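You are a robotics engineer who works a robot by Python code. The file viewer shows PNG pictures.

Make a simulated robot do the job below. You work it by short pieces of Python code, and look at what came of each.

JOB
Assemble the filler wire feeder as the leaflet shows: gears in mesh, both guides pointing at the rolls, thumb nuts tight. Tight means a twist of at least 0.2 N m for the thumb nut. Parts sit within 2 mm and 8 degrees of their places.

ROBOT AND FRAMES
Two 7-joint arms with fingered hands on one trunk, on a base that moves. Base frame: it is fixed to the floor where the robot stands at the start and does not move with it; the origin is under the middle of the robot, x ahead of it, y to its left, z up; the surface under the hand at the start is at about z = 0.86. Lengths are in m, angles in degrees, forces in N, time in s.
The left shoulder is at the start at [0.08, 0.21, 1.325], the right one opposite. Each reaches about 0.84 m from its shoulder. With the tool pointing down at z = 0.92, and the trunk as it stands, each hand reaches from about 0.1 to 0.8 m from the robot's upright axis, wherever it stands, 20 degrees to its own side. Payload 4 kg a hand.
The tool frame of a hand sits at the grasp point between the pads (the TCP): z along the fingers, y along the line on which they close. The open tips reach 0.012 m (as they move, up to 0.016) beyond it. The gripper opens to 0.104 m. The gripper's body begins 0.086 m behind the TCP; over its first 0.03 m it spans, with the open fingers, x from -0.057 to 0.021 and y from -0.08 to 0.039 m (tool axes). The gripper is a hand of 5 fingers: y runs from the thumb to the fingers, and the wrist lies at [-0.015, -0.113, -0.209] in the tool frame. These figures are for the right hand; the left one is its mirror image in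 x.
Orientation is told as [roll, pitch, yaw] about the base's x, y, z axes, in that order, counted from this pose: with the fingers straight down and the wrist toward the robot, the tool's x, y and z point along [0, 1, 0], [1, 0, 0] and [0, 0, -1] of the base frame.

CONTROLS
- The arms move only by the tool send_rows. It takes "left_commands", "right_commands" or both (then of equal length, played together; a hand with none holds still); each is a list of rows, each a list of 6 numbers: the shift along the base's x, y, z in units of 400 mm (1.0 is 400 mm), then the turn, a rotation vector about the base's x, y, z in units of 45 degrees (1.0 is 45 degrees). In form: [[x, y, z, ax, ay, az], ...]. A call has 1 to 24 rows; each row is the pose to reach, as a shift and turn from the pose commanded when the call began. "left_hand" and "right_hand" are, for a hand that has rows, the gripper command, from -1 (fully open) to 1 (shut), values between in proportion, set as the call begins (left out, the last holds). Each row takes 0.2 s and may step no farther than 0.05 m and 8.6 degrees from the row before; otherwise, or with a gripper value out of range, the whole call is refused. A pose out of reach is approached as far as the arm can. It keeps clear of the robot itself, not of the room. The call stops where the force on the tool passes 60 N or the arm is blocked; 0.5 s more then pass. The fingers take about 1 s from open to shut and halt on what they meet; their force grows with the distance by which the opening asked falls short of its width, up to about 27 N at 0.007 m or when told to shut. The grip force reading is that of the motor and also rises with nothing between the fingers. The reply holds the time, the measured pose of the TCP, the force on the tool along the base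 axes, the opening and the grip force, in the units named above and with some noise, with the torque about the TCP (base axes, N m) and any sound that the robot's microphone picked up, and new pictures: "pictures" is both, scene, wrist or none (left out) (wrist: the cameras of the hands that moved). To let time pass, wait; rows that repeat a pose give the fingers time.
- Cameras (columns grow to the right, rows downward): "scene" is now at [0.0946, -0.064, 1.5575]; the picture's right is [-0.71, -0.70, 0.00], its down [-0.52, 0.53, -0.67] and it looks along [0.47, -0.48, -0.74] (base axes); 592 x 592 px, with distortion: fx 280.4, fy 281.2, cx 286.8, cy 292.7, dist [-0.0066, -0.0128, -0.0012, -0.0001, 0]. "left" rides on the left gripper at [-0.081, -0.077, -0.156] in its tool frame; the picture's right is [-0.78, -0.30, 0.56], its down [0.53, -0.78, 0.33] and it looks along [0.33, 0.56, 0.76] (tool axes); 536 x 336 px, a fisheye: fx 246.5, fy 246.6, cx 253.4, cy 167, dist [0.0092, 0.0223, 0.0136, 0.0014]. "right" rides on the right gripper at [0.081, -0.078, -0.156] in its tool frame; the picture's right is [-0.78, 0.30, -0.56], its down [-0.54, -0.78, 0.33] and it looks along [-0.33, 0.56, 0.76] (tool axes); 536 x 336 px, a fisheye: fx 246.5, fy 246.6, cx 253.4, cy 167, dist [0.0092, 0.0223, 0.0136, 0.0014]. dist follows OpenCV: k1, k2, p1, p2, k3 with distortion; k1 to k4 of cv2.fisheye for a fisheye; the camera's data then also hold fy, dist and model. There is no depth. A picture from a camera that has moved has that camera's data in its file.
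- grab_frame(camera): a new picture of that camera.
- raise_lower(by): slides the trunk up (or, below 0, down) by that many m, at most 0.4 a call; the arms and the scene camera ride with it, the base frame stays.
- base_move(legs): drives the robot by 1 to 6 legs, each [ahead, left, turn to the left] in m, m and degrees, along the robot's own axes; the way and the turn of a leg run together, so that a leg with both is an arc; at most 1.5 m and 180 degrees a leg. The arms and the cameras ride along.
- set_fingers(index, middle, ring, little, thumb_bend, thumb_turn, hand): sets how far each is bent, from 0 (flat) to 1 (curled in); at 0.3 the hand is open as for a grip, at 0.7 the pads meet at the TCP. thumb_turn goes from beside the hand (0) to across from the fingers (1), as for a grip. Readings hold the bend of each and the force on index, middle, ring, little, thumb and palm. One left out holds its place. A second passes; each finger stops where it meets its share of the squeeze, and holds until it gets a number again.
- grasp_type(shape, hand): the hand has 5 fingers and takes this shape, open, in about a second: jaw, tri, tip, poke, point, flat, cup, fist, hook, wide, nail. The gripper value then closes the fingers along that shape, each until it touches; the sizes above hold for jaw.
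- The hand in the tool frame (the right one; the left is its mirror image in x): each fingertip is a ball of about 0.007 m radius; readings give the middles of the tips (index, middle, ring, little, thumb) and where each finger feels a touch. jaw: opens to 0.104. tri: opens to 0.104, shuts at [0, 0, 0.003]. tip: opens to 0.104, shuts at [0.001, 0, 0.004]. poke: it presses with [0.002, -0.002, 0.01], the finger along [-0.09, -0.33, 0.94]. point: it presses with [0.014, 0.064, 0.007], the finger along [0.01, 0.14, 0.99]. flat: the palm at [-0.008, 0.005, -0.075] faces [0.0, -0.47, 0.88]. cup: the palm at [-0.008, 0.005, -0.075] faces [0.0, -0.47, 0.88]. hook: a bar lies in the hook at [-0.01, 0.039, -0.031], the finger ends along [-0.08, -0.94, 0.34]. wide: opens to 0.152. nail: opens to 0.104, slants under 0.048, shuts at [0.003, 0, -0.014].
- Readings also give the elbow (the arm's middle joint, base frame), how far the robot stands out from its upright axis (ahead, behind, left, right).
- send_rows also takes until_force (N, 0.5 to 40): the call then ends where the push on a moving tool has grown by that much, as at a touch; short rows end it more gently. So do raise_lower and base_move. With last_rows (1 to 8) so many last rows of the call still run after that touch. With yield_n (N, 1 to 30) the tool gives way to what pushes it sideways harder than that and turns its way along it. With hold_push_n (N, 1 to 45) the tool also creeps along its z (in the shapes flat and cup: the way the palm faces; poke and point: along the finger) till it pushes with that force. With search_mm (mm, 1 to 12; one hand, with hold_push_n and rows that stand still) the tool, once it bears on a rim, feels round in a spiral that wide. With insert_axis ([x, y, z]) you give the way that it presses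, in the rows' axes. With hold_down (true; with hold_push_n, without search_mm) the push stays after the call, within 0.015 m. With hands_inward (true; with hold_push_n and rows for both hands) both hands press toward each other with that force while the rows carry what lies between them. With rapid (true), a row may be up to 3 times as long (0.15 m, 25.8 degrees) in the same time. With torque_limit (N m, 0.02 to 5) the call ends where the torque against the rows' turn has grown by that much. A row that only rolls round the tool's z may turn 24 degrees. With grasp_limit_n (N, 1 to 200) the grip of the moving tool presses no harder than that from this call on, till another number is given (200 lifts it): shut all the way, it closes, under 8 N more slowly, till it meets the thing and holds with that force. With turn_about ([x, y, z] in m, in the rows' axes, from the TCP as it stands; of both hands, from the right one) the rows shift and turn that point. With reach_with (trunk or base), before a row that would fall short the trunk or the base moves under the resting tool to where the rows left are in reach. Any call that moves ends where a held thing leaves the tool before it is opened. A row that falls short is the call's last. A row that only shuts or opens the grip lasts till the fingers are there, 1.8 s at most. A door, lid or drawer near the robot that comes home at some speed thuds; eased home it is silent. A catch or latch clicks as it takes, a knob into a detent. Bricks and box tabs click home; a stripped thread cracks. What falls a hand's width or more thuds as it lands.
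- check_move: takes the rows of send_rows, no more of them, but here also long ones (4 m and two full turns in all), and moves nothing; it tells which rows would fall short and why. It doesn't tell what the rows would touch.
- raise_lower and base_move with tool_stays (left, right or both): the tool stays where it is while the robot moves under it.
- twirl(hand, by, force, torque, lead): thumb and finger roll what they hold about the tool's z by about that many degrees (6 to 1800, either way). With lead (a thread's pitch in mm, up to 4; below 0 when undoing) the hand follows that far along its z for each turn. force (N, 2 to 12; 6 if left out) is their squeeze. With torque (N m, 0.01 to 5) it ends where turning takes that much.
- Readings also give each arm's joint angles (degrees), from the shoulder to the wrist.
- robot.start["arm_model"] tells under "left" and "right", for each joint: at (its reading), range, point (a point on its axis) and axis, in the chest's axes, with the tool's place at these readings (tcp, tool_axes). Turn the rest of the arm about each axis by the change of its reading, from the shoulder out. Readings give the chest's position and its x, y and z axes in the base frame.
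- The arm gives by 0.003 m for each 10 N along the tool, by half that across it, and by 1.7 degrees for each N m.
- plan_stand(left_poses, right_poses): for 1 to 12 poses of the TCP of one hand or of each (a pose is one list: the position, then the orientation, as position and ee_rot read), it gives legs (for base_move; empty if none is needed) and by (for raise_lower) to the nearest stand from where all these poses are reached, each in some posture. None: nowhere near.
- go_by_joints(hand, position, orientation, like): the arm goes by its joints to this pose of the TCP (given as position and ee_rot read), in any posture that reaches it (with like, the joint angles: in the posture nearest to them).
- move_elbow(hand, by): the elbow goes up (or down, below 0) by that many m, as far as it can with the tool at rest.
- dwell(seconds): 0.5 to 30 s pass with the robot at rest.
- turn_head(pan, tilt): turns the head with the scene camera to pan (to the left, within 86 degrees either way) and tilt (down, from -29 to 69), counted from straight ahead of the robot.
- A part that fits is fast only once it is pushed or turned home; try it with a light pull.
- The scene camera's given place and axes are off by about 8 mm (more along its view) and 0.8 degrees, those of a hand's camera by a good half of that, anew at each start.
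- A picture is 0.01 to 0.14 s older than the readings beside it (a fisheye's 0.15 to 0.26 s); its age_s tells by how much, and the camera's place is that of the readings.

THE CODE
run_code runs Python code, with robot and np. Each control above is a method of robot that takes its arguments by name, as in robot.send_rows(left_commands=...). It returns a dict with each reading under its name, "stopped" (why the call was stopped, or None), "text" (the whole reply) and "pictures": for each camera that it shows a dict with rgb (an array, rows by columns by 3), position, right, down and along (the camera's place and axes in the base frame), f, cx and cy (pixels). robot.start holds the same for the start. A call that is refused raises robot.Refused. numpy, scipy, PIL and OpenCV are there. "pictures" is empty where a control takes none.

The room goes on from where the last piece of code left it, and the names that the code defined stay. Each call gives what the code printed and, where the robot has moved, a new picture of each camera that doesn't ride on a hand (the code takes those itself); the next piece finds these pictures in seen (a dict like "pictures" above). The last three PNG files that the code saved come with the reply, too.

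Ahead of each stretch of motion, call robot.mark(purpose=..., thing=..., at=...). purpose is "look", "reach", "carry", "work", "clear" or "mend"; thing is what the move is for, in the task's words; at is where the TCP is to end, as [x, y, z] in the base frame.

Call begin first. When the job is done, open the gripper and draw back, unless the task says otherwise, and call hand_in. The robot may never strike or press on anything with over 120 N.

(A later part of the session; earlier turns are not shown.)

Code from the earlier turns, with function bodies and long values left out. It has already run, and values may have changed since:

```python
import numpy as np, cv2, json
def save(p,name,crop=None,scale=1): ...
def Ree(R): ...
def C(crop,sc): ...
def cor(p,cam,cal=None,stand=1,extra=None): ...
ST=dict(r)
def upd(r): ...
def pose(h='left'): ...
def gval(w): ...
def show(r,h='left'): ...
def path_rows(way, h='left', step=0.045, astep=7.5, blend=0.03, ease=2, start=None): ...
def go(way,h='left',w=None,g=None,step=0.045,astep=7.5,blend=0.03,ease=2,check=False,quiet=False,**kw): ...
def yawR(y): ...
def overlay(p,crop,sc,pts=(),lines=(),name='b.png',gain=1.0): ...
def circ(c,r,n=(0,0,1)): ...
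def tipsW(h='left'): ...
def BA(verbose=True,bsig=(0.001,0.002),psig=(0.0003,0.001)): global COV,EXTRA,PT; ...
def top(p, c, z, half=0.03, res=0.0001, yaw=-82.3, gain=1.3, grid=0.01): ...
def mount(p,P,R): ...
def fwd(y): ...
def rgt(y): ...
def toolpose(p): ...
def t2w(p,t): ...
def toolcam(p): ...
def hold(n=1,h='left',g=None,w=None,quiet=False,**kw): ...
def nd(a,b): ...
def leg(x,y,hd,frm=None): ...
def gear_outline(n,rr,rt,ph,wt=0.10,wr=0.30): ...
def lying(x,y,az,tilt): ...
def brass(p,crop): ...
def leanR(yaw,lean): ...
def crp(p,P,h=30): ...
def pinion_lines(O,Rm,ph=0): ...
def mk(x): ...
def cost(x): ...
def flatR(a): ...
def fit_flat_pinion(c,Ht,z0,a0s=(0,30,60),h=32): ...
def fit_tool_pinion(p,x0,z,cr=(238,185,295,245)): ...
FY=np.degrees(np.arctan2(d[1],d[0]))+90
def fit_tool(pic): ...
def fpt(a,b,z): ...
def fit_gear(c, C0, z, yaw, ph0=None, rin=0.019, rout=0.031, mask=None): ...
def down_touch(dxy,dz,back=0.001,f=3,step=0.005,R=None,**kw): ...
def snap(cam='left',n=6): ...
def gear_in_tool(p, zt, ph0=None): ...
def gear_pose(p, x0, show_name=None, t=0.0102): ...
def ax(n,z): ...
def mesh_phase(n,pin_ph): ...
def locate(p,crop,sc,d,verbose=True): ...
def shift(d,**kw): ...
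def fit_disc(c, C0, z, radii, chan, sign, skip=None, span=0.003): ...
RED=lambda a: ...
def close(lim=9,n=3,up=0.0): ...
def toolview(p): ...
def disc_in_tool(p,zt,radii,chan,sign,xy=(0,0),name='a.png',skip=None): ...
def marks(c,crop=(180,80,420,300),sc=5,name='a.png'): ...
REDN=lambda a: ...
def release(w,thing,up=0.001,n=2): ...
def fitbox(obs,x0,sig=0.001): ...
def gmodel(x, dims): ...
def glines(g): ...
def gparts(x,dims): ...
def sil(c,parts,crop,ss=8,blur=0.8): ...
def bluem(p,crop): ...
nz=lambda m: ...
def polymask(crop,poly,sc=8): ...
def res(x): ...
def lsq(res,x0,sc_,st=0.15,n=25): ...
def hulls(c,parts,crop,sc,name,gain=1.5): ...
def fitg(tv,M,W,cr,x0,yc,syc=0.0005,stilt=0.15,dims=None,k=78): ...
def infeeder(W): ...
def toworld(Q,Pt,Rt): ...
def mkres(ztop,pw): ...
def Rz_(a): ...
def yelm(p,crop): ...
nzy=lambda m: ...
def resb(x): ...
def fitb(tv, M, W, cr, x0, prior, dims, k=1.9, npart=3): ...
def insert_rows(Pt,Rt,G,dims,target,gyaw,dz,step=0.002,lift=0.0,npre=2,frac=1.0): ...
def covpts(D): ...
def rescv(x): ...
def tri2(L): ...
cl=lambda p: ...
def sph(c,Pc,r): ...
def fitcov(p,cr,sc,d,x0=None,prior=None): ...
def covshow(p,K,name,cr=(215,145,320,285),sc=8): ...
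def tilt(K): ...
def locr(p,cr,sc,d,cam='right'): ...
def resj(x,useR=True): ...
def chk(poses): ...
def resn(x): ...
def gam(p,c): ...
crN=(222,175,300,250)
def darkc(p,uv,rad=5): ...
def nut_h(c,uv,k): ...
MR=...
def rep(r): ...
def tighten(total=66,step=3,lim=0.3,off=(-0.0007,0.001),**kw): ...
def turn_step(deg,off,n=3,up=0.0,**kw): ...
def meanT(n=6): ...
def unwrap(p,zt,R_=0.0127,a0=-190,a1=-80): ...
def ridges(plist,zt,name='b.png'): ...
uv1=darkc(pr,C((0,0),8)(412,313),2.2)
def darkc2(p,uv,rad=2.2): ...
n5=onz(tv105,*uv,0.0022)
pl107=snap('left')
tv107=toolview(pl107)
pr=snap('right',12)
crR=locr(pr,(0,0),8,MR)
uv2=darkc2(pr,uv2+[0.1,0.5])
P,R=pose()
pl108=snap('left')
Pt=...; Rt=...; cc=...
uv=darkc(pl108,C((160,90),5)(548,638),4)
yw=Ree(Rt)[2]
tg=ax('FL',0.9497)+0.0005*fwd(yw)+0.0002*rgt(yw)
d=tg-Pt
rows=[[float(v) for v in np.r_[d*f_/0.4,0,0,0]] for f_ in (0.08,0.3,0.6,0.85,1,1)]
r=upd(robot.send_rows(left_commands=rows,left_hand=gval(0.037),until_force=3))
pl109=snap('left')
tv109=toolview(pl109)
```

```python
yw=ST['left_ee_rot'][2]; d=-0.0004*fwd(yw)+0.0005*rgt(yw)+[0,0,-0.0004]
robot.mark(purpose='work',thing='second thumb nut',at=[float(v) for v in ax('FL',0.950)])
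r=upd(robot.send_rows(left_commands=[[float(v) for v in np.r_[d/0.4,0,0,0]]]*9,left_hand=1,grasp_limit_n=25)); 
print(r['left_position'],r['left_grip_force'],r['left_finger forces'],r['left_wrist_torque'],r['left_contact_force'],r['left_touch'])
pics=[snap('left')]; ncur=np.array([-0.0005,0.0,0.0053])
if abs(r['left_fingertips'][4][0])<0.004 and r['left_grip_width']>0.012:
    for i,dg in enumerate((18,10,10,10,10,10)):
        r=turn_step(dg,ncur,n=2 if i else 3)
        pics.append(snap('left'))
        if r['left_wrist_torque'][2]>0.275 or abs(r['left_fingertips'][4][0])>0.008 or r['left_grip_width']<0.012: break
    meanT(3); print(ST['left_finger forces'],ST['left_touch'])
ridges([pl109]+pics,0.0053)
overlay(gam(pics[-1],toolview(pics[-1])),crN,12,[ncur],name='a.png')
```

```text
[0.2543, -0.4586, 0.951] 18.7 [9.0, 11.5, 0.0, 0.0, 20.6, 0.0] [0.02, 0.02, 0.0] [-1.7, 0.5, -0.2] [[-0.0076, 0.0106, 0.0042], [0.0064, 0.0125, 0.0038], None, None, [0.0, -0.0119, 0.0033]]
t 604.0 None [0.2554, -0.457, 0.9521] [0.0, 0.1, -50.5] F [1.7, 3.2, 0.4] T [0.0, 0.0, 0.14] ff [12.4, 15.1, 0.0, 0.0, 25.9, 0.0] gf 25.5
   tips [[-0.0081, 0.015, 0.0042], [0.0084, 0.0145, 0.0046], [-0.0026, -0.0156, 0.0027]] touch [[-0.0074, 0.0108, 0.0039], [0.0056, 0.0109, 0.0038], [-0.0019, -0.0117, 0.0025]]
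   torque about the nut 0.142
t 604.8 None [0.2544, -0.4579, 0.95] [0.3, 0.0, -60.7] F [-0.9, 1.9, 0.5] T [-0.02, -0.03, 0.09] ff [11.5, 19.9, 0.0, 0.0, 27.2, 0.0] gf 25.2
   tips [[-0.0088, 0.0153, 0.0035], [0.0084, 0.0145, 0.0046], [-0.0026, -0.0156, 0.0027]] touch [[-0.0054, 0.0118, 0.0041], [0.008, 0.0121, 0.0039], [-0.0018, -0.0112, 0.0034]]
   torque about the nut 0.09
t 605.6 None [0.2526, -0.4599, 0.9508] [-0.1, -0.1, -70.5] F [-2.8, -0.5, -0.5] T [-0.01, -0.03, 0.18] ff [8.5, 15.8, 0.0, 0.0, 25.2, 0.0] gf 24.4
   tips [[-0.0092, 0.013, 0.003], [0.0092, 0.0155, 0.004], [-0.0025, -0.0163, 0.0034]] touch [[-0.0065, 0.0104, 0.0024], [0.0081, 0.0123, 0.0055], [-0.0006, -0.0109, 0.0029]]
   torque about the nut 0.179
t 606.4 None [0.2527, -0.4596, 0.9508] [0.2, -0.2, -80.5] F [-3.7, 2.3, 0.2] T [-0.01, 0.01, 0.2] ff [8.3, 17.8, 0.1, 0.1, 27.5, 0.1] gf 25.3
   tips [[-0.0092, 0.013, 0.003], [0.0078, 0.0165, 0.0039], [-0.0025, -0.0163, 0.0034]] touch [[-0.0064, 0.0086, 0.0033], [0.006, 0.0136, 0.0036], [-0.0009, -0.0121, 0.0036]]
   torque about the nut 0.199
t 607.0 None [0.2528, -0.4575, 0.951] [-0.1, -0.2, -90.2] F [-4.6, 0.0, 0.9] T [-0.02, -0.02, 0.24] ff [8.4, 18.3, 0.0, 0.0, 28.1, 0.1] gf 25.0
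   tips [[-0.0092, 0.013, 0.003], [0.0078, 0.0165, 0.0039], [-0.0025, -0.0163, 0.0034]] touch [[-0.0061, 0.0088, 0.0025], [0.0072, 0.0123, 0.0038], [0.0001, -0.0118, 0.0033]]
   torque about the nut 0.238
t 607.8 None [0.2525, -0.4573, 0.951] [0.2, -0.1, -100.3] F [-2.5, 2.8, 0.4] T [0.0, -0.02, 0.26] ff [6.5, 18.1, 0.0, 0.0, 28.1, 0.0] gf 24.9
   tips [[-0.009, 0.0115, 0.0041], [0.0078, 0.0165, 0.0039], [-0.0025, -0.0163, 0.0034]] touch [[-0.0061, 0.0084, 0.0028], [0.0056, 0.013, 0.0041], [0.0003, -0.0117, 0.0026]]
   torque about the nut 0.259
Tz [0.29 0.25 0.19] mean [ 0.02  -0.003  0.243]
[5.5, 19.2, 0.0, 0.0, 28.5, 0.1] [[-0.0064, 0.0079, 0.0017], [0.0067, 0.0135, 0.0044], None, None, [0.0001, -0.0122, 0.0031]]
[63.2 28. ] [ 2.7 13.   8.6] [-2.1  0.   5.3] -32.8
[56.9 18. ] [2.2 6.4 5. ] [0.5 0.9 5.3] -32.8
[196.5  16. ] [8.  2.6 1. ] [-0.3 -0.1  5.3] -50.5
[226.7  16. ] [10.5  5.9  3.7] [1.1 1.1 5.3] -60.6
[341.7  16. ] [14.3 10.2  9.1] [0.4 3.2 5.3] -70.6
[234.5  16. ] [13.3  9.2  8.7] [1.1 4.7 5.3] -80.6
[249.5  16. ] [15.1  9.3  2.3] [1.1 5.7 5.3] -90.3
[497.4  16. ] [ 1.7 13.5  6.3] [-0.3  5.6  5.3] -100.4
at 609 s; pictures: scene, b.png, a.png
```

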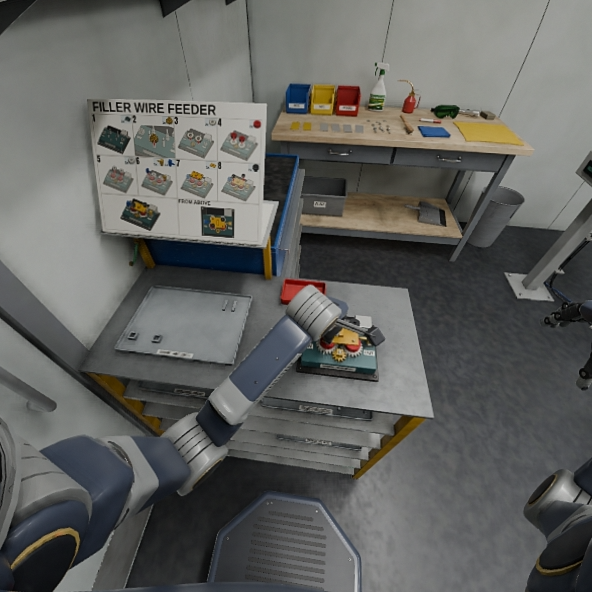

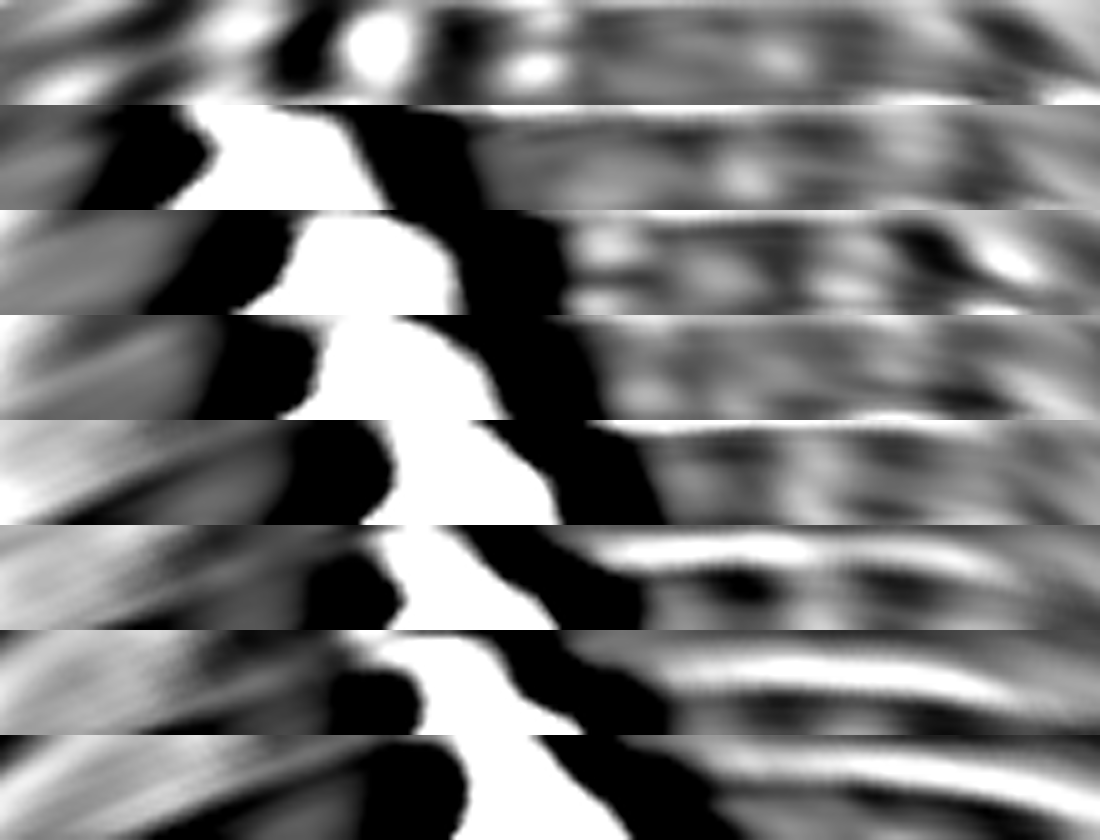

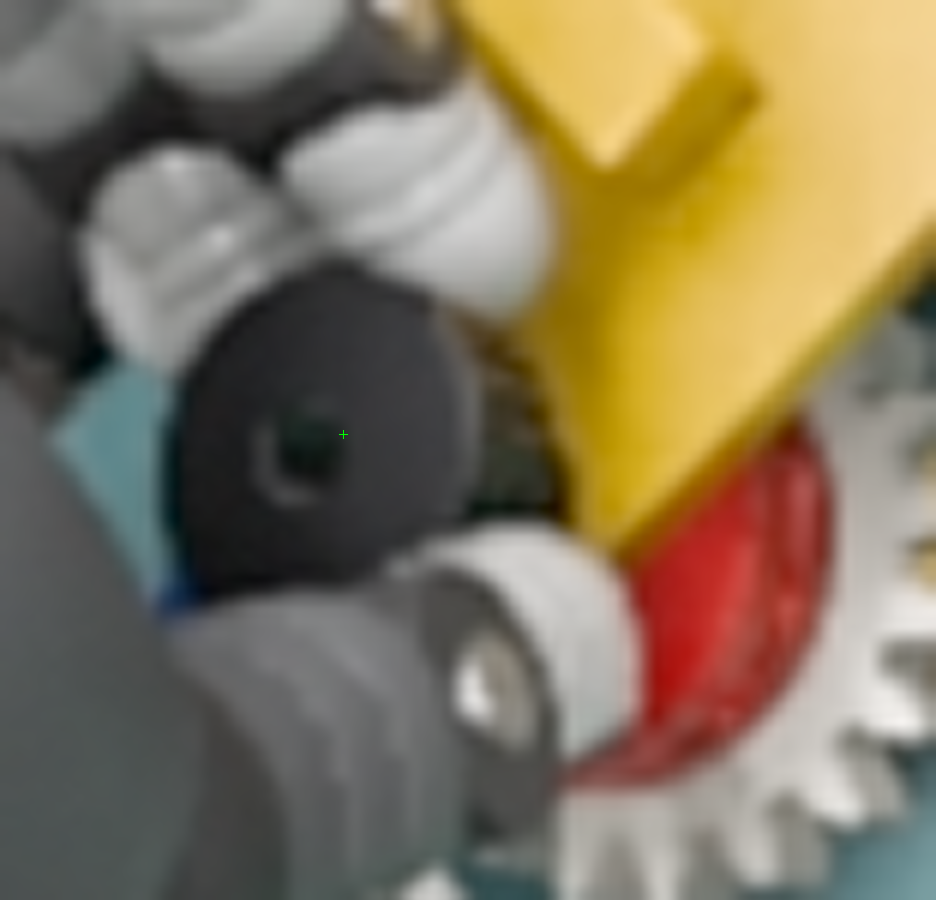

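```python
r=turn_step(12,ncur,n=3)
meanT(4); print(ST['left_finger forces'],ST['left_touch'],ST['left_mean force'])
p=snap('left'); overlay(gam(p,toolview(p)),crN,12,[ncur],name='a.png')
pr=snap('right',12); save(pr,'c.png',(0,0,120,130),8)
```

```text
t 610.2 None [0.2475, -0.4549, 0.9519] [-0.3, -0.4, -113.1] F [-10.3, 7.8, 0.3] T [-0.02, 0.03, 0.08] ff [2.5, 16.2, 0.0, 0.0, 25.1, 0.0] gf 25.3
   tips [[-0.0081, 0.0075, 0.0022], [0.0101, 0.0174, 0.0039], [-0.0001, -0.0114, 0.0015]] touch [[-0.0029, 0.0052, 0.0014], [0.0091, 0.0137, 0.0038], [0.0007, -0.0101, 0.0023]]
   torque about the nut 0.074
Tz [-0.04 -0.14  0.13  0.02] mean [-0.008  0.018 -0.008]
[2.5, 14.9, 0.0, 0.1, 21.6, 0.0] [[-0.0014, 0.001, -0.0011], [0.0053, 0.0111, 0.0041], None, None, [0.0027, -0.0099, 0.0024]] [-13.87, 7.77, -0.1]
at 612 s; pictures: scene, a.png, c.png
```

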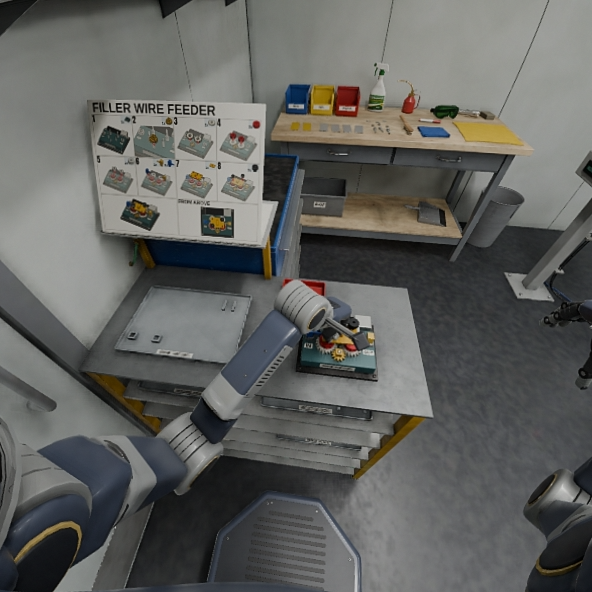

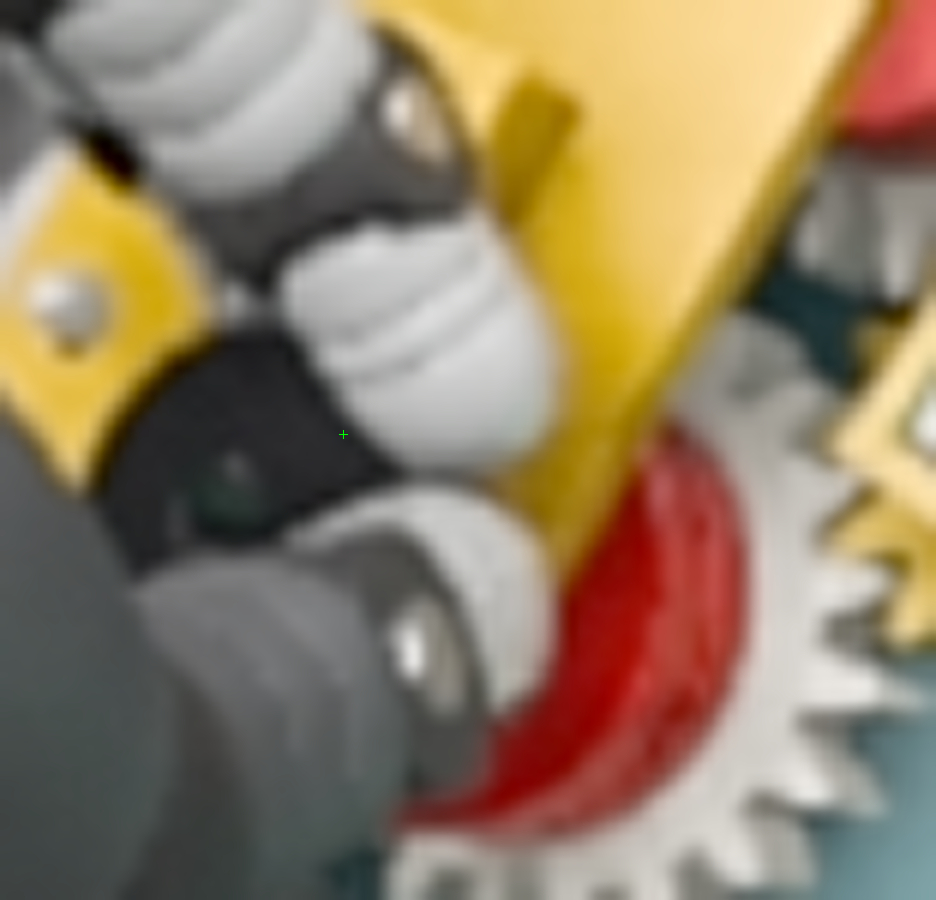

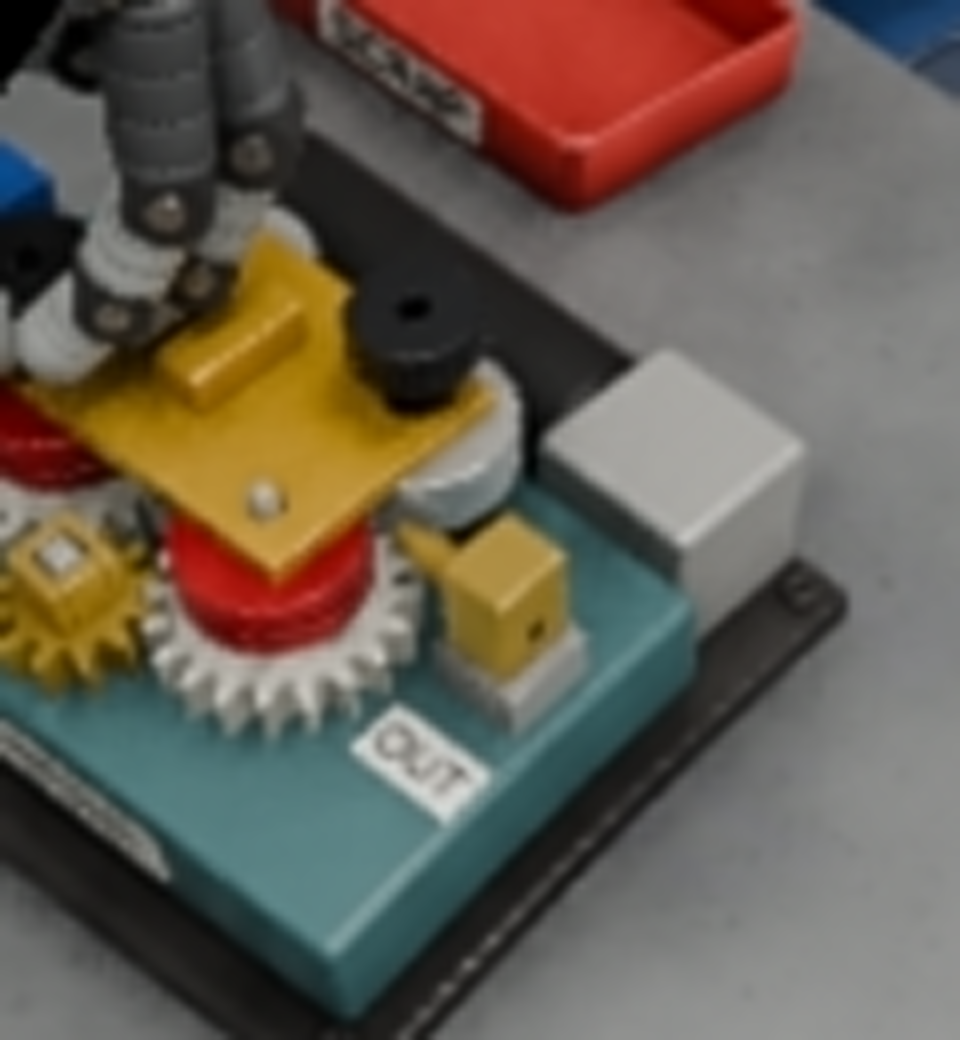

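```python
robot.mark(purpose='mend',thing='second thumb nut',at=[float(v) for v in ax('FL',0.950)])
r=hold(2,w=0.033); 
angs=[4,12,20,28,36,44,52,60,66,69]
r=upd(robot.send_rows(left_commands=[[0,0,0,0,0,a/45] for a in angs],left_hand=gval(0.037))); show(r)
r=upd(robot.dwell(seconds=0.5))
pl110=snap('left'); tv110=toolview(pl110); marks(cor(pl110,'left'),(160,90,400,330),5,name='a.png')
overlay(gam(pl110,tv110),crN,12,[np.array([-0.0005,0.0,0.0053])],name='b.png')
```

```text
t 614.6 stop None pos [0.2482, -0.4531, 0.9548] rot [-0.2, -0.6, -113.3] F [4.7, 7.0, 5.2] T [0.0, 0.01, -0.04] w 0.0303 gf 0.1 ff [10.1, 0.1, 0.1, 0.0, 0.1, 0.0] elbow [0.443, -0.1359, 1.0013]
  >> ['left_mean force: [-3.77, 4.0, 0.91]', 'left_touch: [[-0.0099, 0.0193, 0.0093], -, -, -, -]', 'right_mean force: [0.08, 0.07, -0.28]', "left joints allow a turn about the tool's z of: [150.0, -160.0]"]
t 617.5 stop None pos [0.2536, -0.4577, 0.9511] rot [-0.2, -0.4, -43.3] F [0.0, -0.6, 0.3] T [-0.03, 0.0, 0.0] w 0.0364 gf 0.1 ff [0.0, 0.0, 0.0, 0.1, 0.0, 0.0] elbow [0.3711, -0.1738, 1.0327]
  >> ["left joints allow a turn about the tool's z of: [220.0, -90.0]"]
{'shaft': [661, 821], 'FL': [477, 615], 'FR': [831, 690], 'BL': [552, 405], 'BR': [869, 418], 'IN': [418, 516], 'OUT': [1165, 630], 'lIN': [419, 647], 'lOUT': [1139, 801], 'lO3': [1053, 827], 'lO4': [1070, 749], 'lI1': [465, 626], 'lI2': [449, 687], 'lI3': [376, 667], 'lI4': [391, 609], 'gb4': [1029, 177], 'scrFR': [1181, 1082]}
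at 618 s; pictures: scene, a.png, b.png
```

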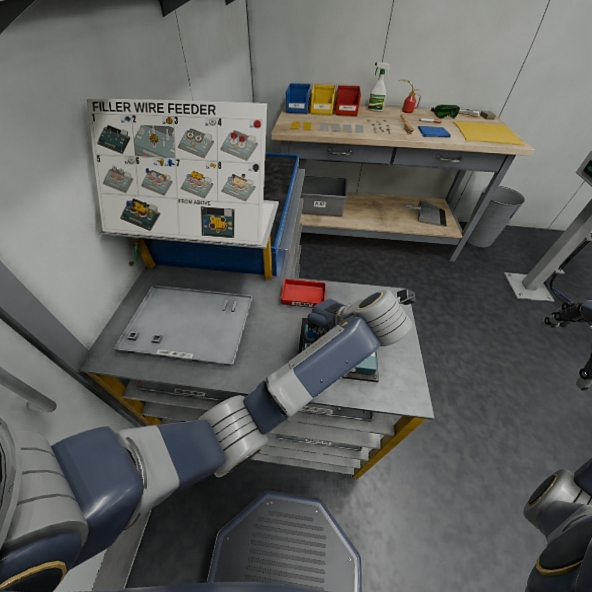

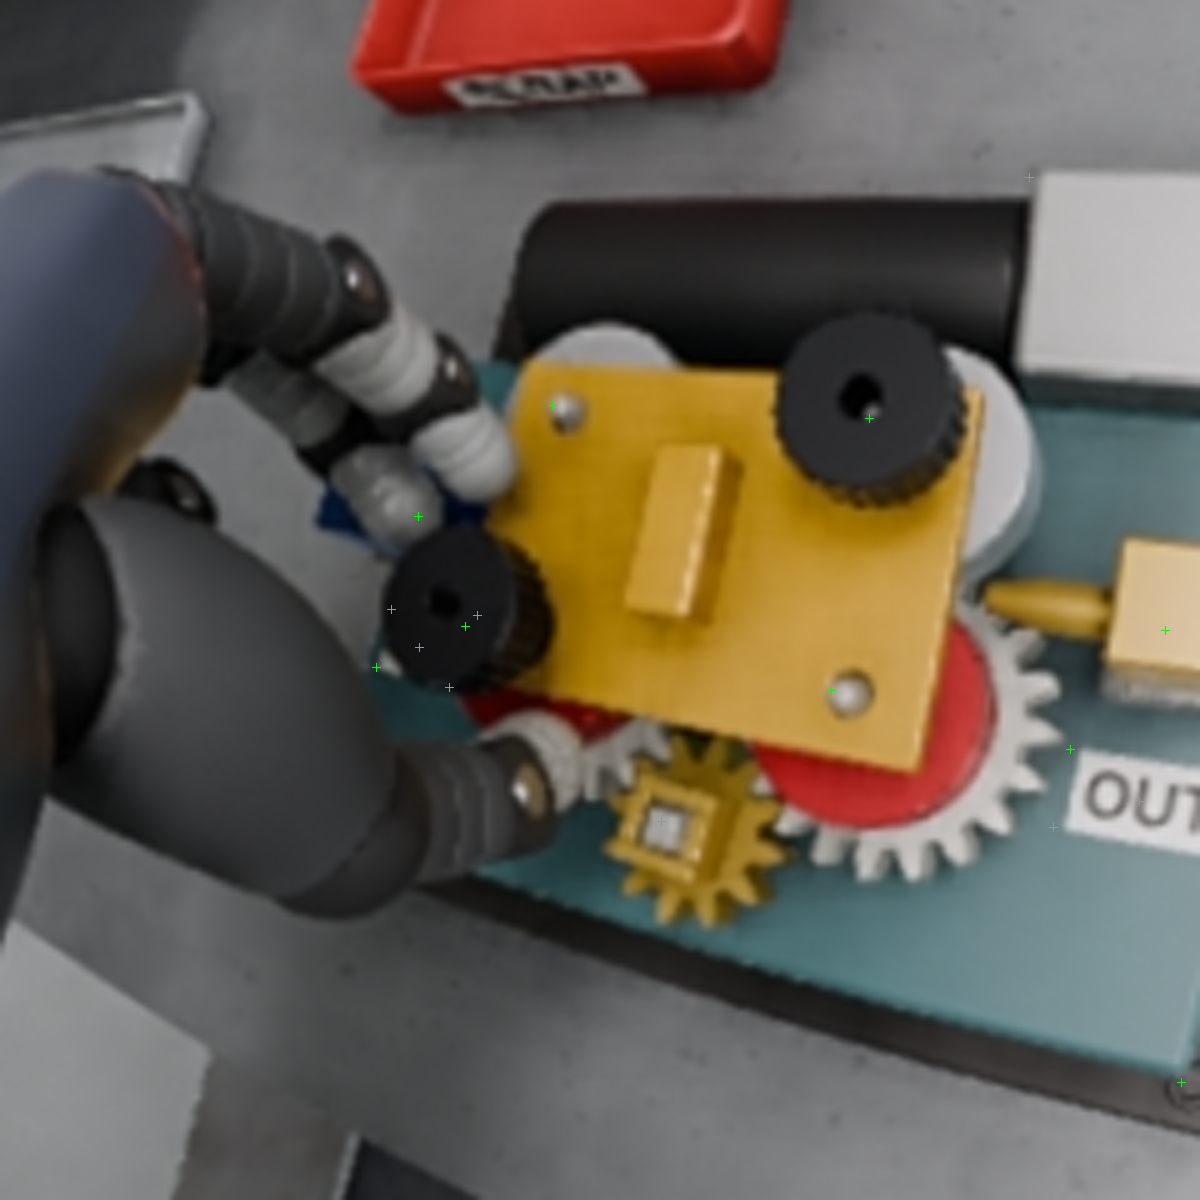

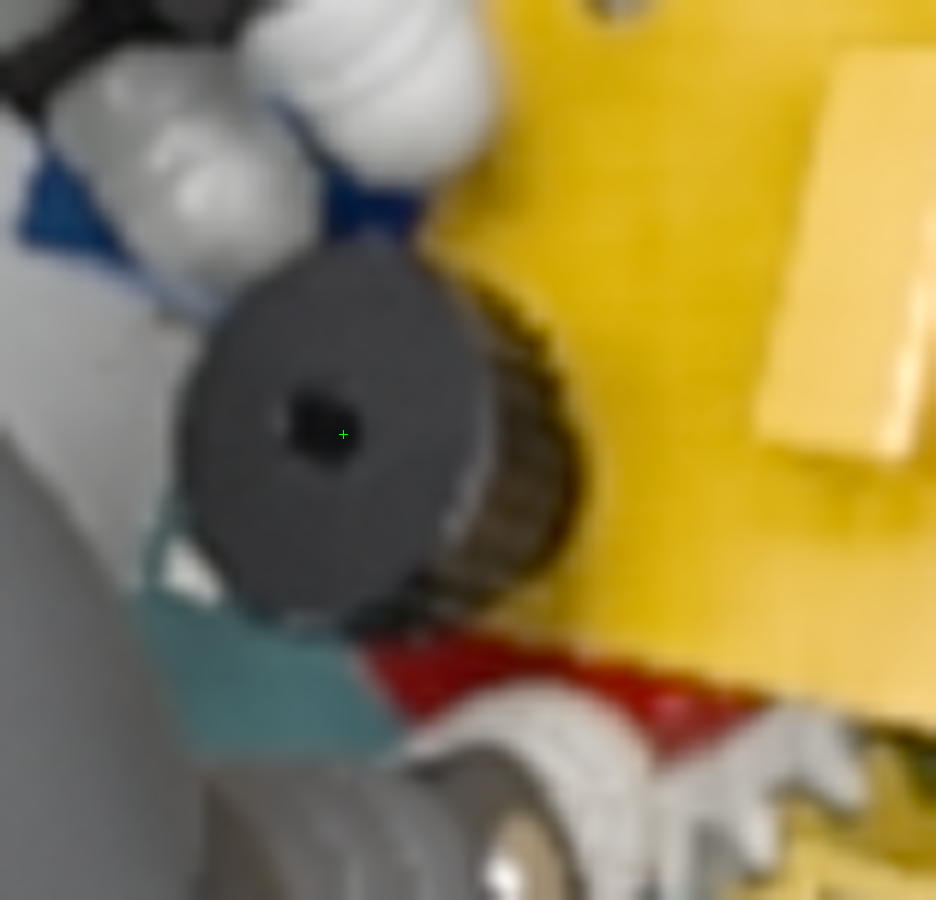

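```python
print(pose())
print(ax('FL',0.95))
print([k for k in ST.keys()])
```

```text
(array([ 0.2534, -0.4576,  0.9508]), array([[ 0.6884,  0.7254,  0.0027],
       [ 0.7254, -0.6883, -0.0073],
       [-0.0035,  0.007 , -1.    ]]))
[ 0.2559 -0.4575  0.95  ]
['stopped', 'text', 'time', 'left_position', 'left_ee_rot', 'left_contact_force', 'left_wrist_torque', 'left_grip_width', 'left_grip_force', 'left_shape', 'left_bend', 'left_finger forces', 'left_fingertips', 'left_joint angles', 'left_elbow', 'right_position', 'right_ee_rot', 'right_contact_force', 'right_wrist_torque', 'right_grip_width', 'right_grip_force', 'right_shape', 'right_bend', 'right_finger forces', 'right_fingertips', 'right_joint angles', 'right_elbow', 'trunk travel left (down, up)', 'robot x, y, heading', 'stands out', 'chest position', 'chest axes', 'head pan, tilt', 'pictures', "left joints allow a turn about the tool's z of", 'left_mean force', 'left_touch', 'right_mean force', 'heard', 'stopped in row 11 (left hand)', 'cut short', 'stopped in row 6 (left hand)', 'stopped in row 4 (left hand)', 'stopped in row 8 (left hand)', 'stopped in row 7 (left hand)', 'stopped in row 5 (left hand)', 'stopped in row 12 (left hand)', 'stopped in row 13 (left hand)', 'a touch in row 11; it went on from row 13', 'stopped in row 15 (left hand)', 'stopped in row 9 (left hand)', 'fingers rolled', 'strokes', 'stopped in row 10 (left hand)']
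at 618 s; pictures: none, as the robot has not moved
```

```python
P,R=pose(); yw=Ree(R)[2]
sh=0.001*fwd(yw)-0.0013*rgt(yw)
print(sh)
robot.mark(purpose='work',thing='second thumb nut',at=[float(P[0]+sh[0]),float(P[1]+sh[1]),float(P[2])])
row=[float(sh[0]/0.4),float(sh[1]/0.4),0,0,0,0]
r=upd(robot.send_rows(left_commands=[row]*9,left_hand=1,grasp_limit_n=25)); show(r); print(r['left_fingertips'], r['left_finger forces'], r['left_touch'])
ncur=np.array([-0.0005,0,0.0053])
```

```text
[0.0016 0.0003 0.    ]
t 620.3 stop None pos [0.2552, -0.4581, 0.9518] rot [-0.1, -0.4, -43.5] F [-0.8, 1.4, -0.2] T [-0.01, -0.03, 0.0] w 0.0154 gf 18.1 ff [8.3, 11.5, 0.0, 0.1, 18.0, 0.0] elbow [0.3746, -0.1732, 1.0308]
  >> ['left_mean force: [0.28, 0.05, 0.13]', 'left_touch: [[-0.0062, 0.0105, 0.0042], [0.0066, 0.0112, 0.0031], -, -, [0.0002, -0.0127, 0.0031]]', 'right_mean force: [0.19, -0.17, -0.06]', "left joints allow a turn about the tool's z of: [220.0, -90.0]"]
[[-0.009, 0.014, 0.0043], [0.0078, 0.015, 0.0043], [0.0244, -0.0058, -0.0641], [0.0367, -0.0062, -0.0703], [0.0004, -0.0184, 0.0034]] [8.3, 11.5, 0.0, 0.1, 18.0, 0.0] [[-0.0062, 0.0105, 0.0042], [0.0066, 0.0112, 0.0031], None, None, [0.0002, -0.0127, 0.0031]]
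at 620 s; pictures: scene
```

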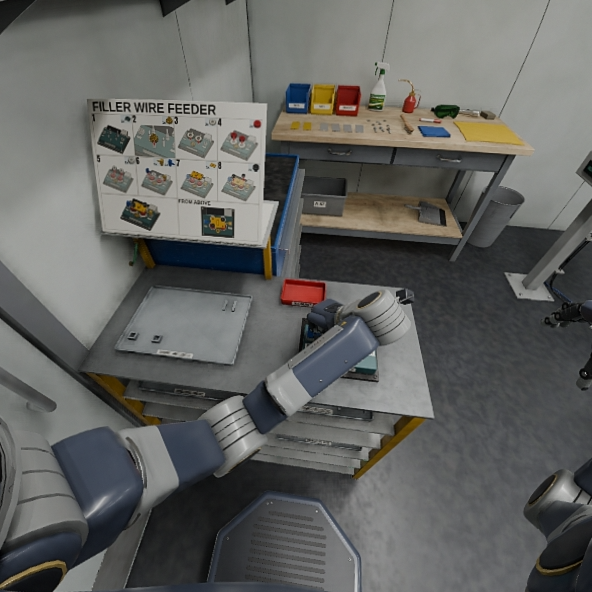

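```python
ncur=np.array([0.0,0,0.0053])
r=turn_step(14,ncur,n=3)
print(r['left_grip_width'])
```

```text
t 621.4 None [0.2565, -0.4586, 0.9512] [0.0, 0.0, -57.2] F [3.3, 1.4, 0.3] T [-0.03, 0.0, 0.1] ff [12.3, 16.2, 0.0, 0.0, 24.5, 0.1] gf 24.6
   tips [[-0.0074, 0.0147, 0.0042], [0.0091, 0.0128, 0.0043], [-0.0039, -0.0169, 0.004]] touch [[-0.0071, 0.0111, 0.0034], [0.0056, 0.0106, 0.0043], [-0.0034, -0.0132, 0.003]]
   torque about the nut 0.1
0.0149
at 621 s; pictures: scene
```

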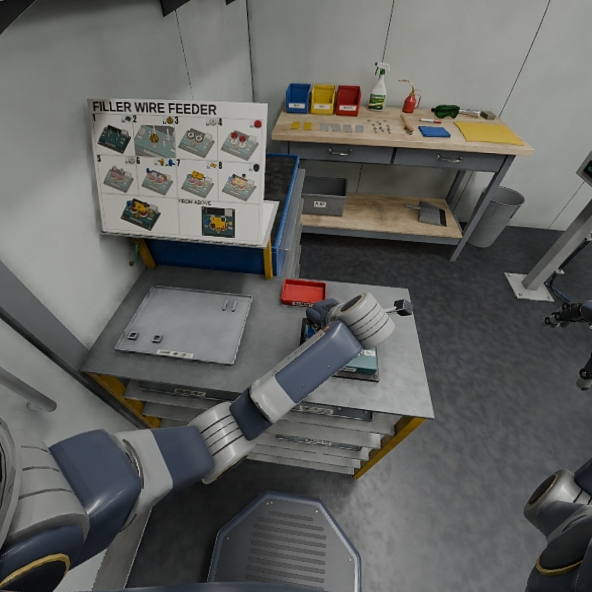

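```python
r=turn_step(9,ncur,n=2)
print(r['left_grip_width'])
meanT(2)
```

```text
t 622.1 None [0.2566, -0.4586, 0.9513] [0.0, 0.1, -65.9] F [3.5, 0.6, 0.4] T [-0.01, -0.05, 0.26] ff [12.8, 17.6, 0.1, 0.0, 26.1, 0.0] gf 24.9
   tips [[-0.0074, 0.0147, 0.0042], [0.0091, 0.0128, 0.0043], [-0.0039, -0.0169, 0.004]] touch [[-0.0075, 0.0112, 0.0043], [0.0054, 0.0097, 0.0039], [-0.0038, -0.0124, 0.0026]]
   torque about the nut 0.26
0.015
Tz [0.3  0.26] mean [-0.02  -0.025  0.28 ]
at 623 s; pictures: scene
```

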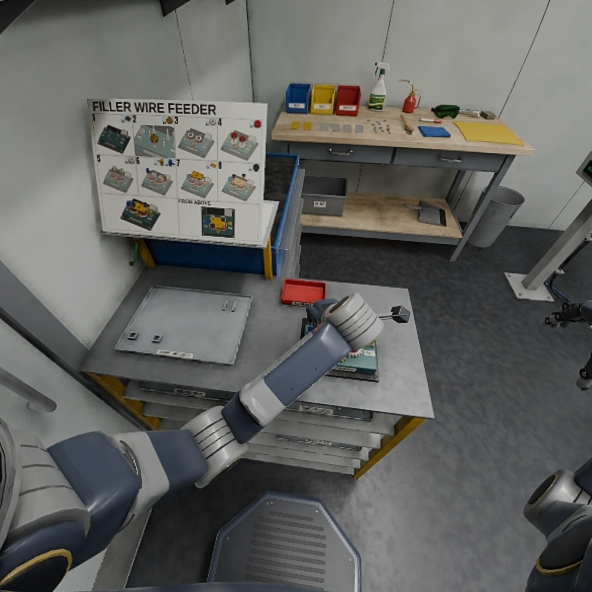

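```python
meanT(4); print(ST['left_contact_force'],ST['left_fingertips'],ST['left_finger forces'],ST['left_position'],ST['left_ee_rot'])
```

```text
Tz [0.28 0.02 0.   0.06] mean [-0.045 -0.015  0.09 ]
[10.0, -11.4, -0.3] [[-0.009, 0.0074, 0.0031], [0.0058, 0.0077, 0.0037], [0.0256, -0.0036, -0.065], [0.037, -0.0057, -0.0701], [0.0108, 0.0057, -0.005]] [10.4, 0.1, 0.1, 0.0, 21.1, 0.0] [0.2624, -0.4646, 0.9529] [-0.1, -0.5, -66.3]
at 625 s; pictures: scene
```

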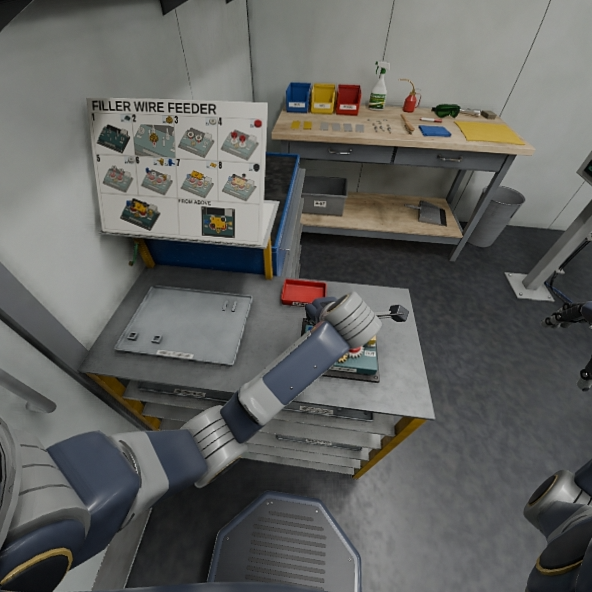

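```python
P,R=pose(); yw=Ree(R)[2]
robot.mark(purpose='clear',thing='second thumb nut',at=[0.2636,-0.4666,0.978])
rows=[[0.007/0.4,-0.008/0.4,z/0.4,0,0,0] for z in (0.004,0.013,0.027)]
r=upd(robot.send_rows(left_commands=rows)); show(r); print(r['left_fingertips'])
print(robot.start['left_position'],robot.start['left_ee_rot'],ST['right_position'],ST['right_ee_rot'],ST['robot x, y, heading'])
```

```text
t 626.4 stop stopped in row 3 (left hand): the held thing left the tool; the commanded pose is now the measured one pos [0.2615, -0.4667, 0.9674] rot [0.0, -0.1, -66.8] F [-0.4, -0.5, 0.0] T [-0.02, -0.01, 0.02] w 0.0001 gf 24.6 ff [0.1, 0.0, 0.0, 0.0, 0.1, 0.0] elbow [0.4025, -0.1633, 1.0167]
  >> ["left joints allow a turn about the tool's z of: [190.0, -110.0]", 'stopped in row 3 (left hand): the held thing left the tool; the commanded pose is now the measured one']
[[-0.0053, -0.0091, -0.0024], [0.0083, 0.0087, 0.0056], [0.0256, -0.0036, -0.065], [0.037, -0.0057, -0.0701], [0.0083, 0.0057, -0.0027]]
[0.5702, -0.0722, 1.1352] [0.1, 0.1, 0.0] [-0.138, -0.43, 1.1001] [0.0, 0.2, -82.0] [0.2313, 0.0343, -81.9]
at 626 s; pictures: scene
```

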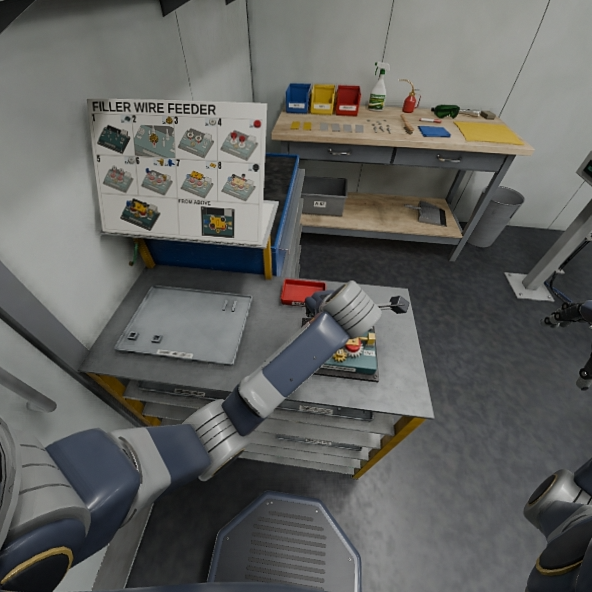

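```python
P,R=pose()
robot.mark(purpose='clear',thing='filler wire feeder',at=[0.285,-0.445,1.04])
r=go([(np.array([P[0],P[1],0.995]),None),(np.array([0.285,-0.445,1.04]),yawR(-75))],w=0.104)
upd(robot.dwell(seconds=0.5))
pl120=snap('left'); 
from PIL import Image
Image.fromarray(pl120['rgb']).resize((1608,1008),Image.LANCZOS).save('pl120.png')
go([(np.array([0.44,-0.33,1.09]),yawR(-82))],check=True)
```

```text
t 627.8 stop None pos [0.285, -0.4453, 1.04] rot [0.0, -0.3, -74.8] F [0.4, -0.2, -0.1] T [0.01, -0.01, -0.02] w 0.1032 gf 0.0 ff [0.0, 0.0, 0.0, 0.0, 0.1, 0.0] elbow [0.4057, -0.1795, 1.0291]
  >> ["left joints allow a turn about the tool's z of: [220.0, -140.0]"]
Traceback (most recent call last):
  File "code171", line 7, in <module>
    Image.fromarray(pl120['rgb']).resize((1608,1008),Image.LANCZOS).save('pl120.png')
    ~~~~~~~~~~~~~~~^^^^^^^^^^^^^^
TypeError: Cannot handle this data type: (1, 1, 3), <f8
at 628 s; pictures: scene
```

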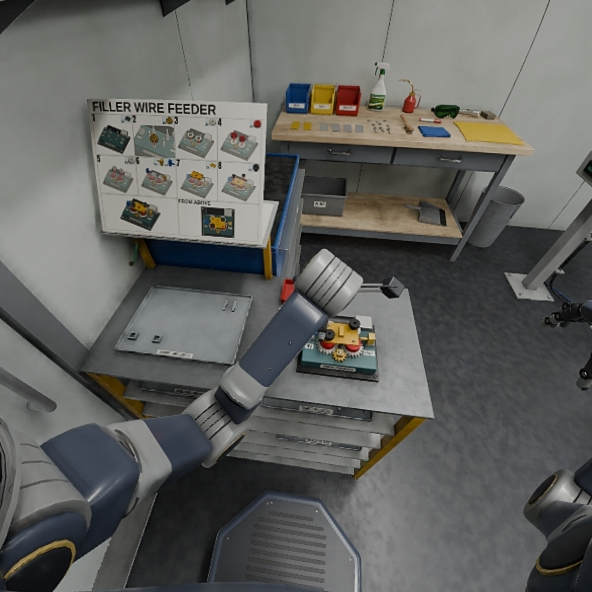

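```python
def u8(a): return np.clip(a,0,255).astype(np.uint8)
Image.fromarray(u8(pl120['rgb'])).resize((1608,1008),Image.LANCZOS).save('pl120.png')
ps120=snap('scene'); pr120=snap('right')
Image.fromarray(u8(ps120['rgb'])).crop((280,290,400,400)).resize((960,880),Image.LANCZOS).save('ps120.png')
Image.fromarray(u8(pr120['rgb'])).crop((0,0,120,130)).resize((960,1040),Image.LANCZOS).save('pr120.png')
go([(np.array([0.44,-0.33,1.09]),yawR(-82))],check=True)
```

```text
7 every row is in reach
left fingertips at the last pose, as now bent (base frame): [[0.439, -0.389, 1.088], [0.457, -0.387, 1.087], [0.464, -0.32, 1.146], [0.475, -0.317, 1.152], [0.432, -0.271, 1.089]]
at 628 s; pictures: scene, pl120.png, ps120.png, pr120.png
```

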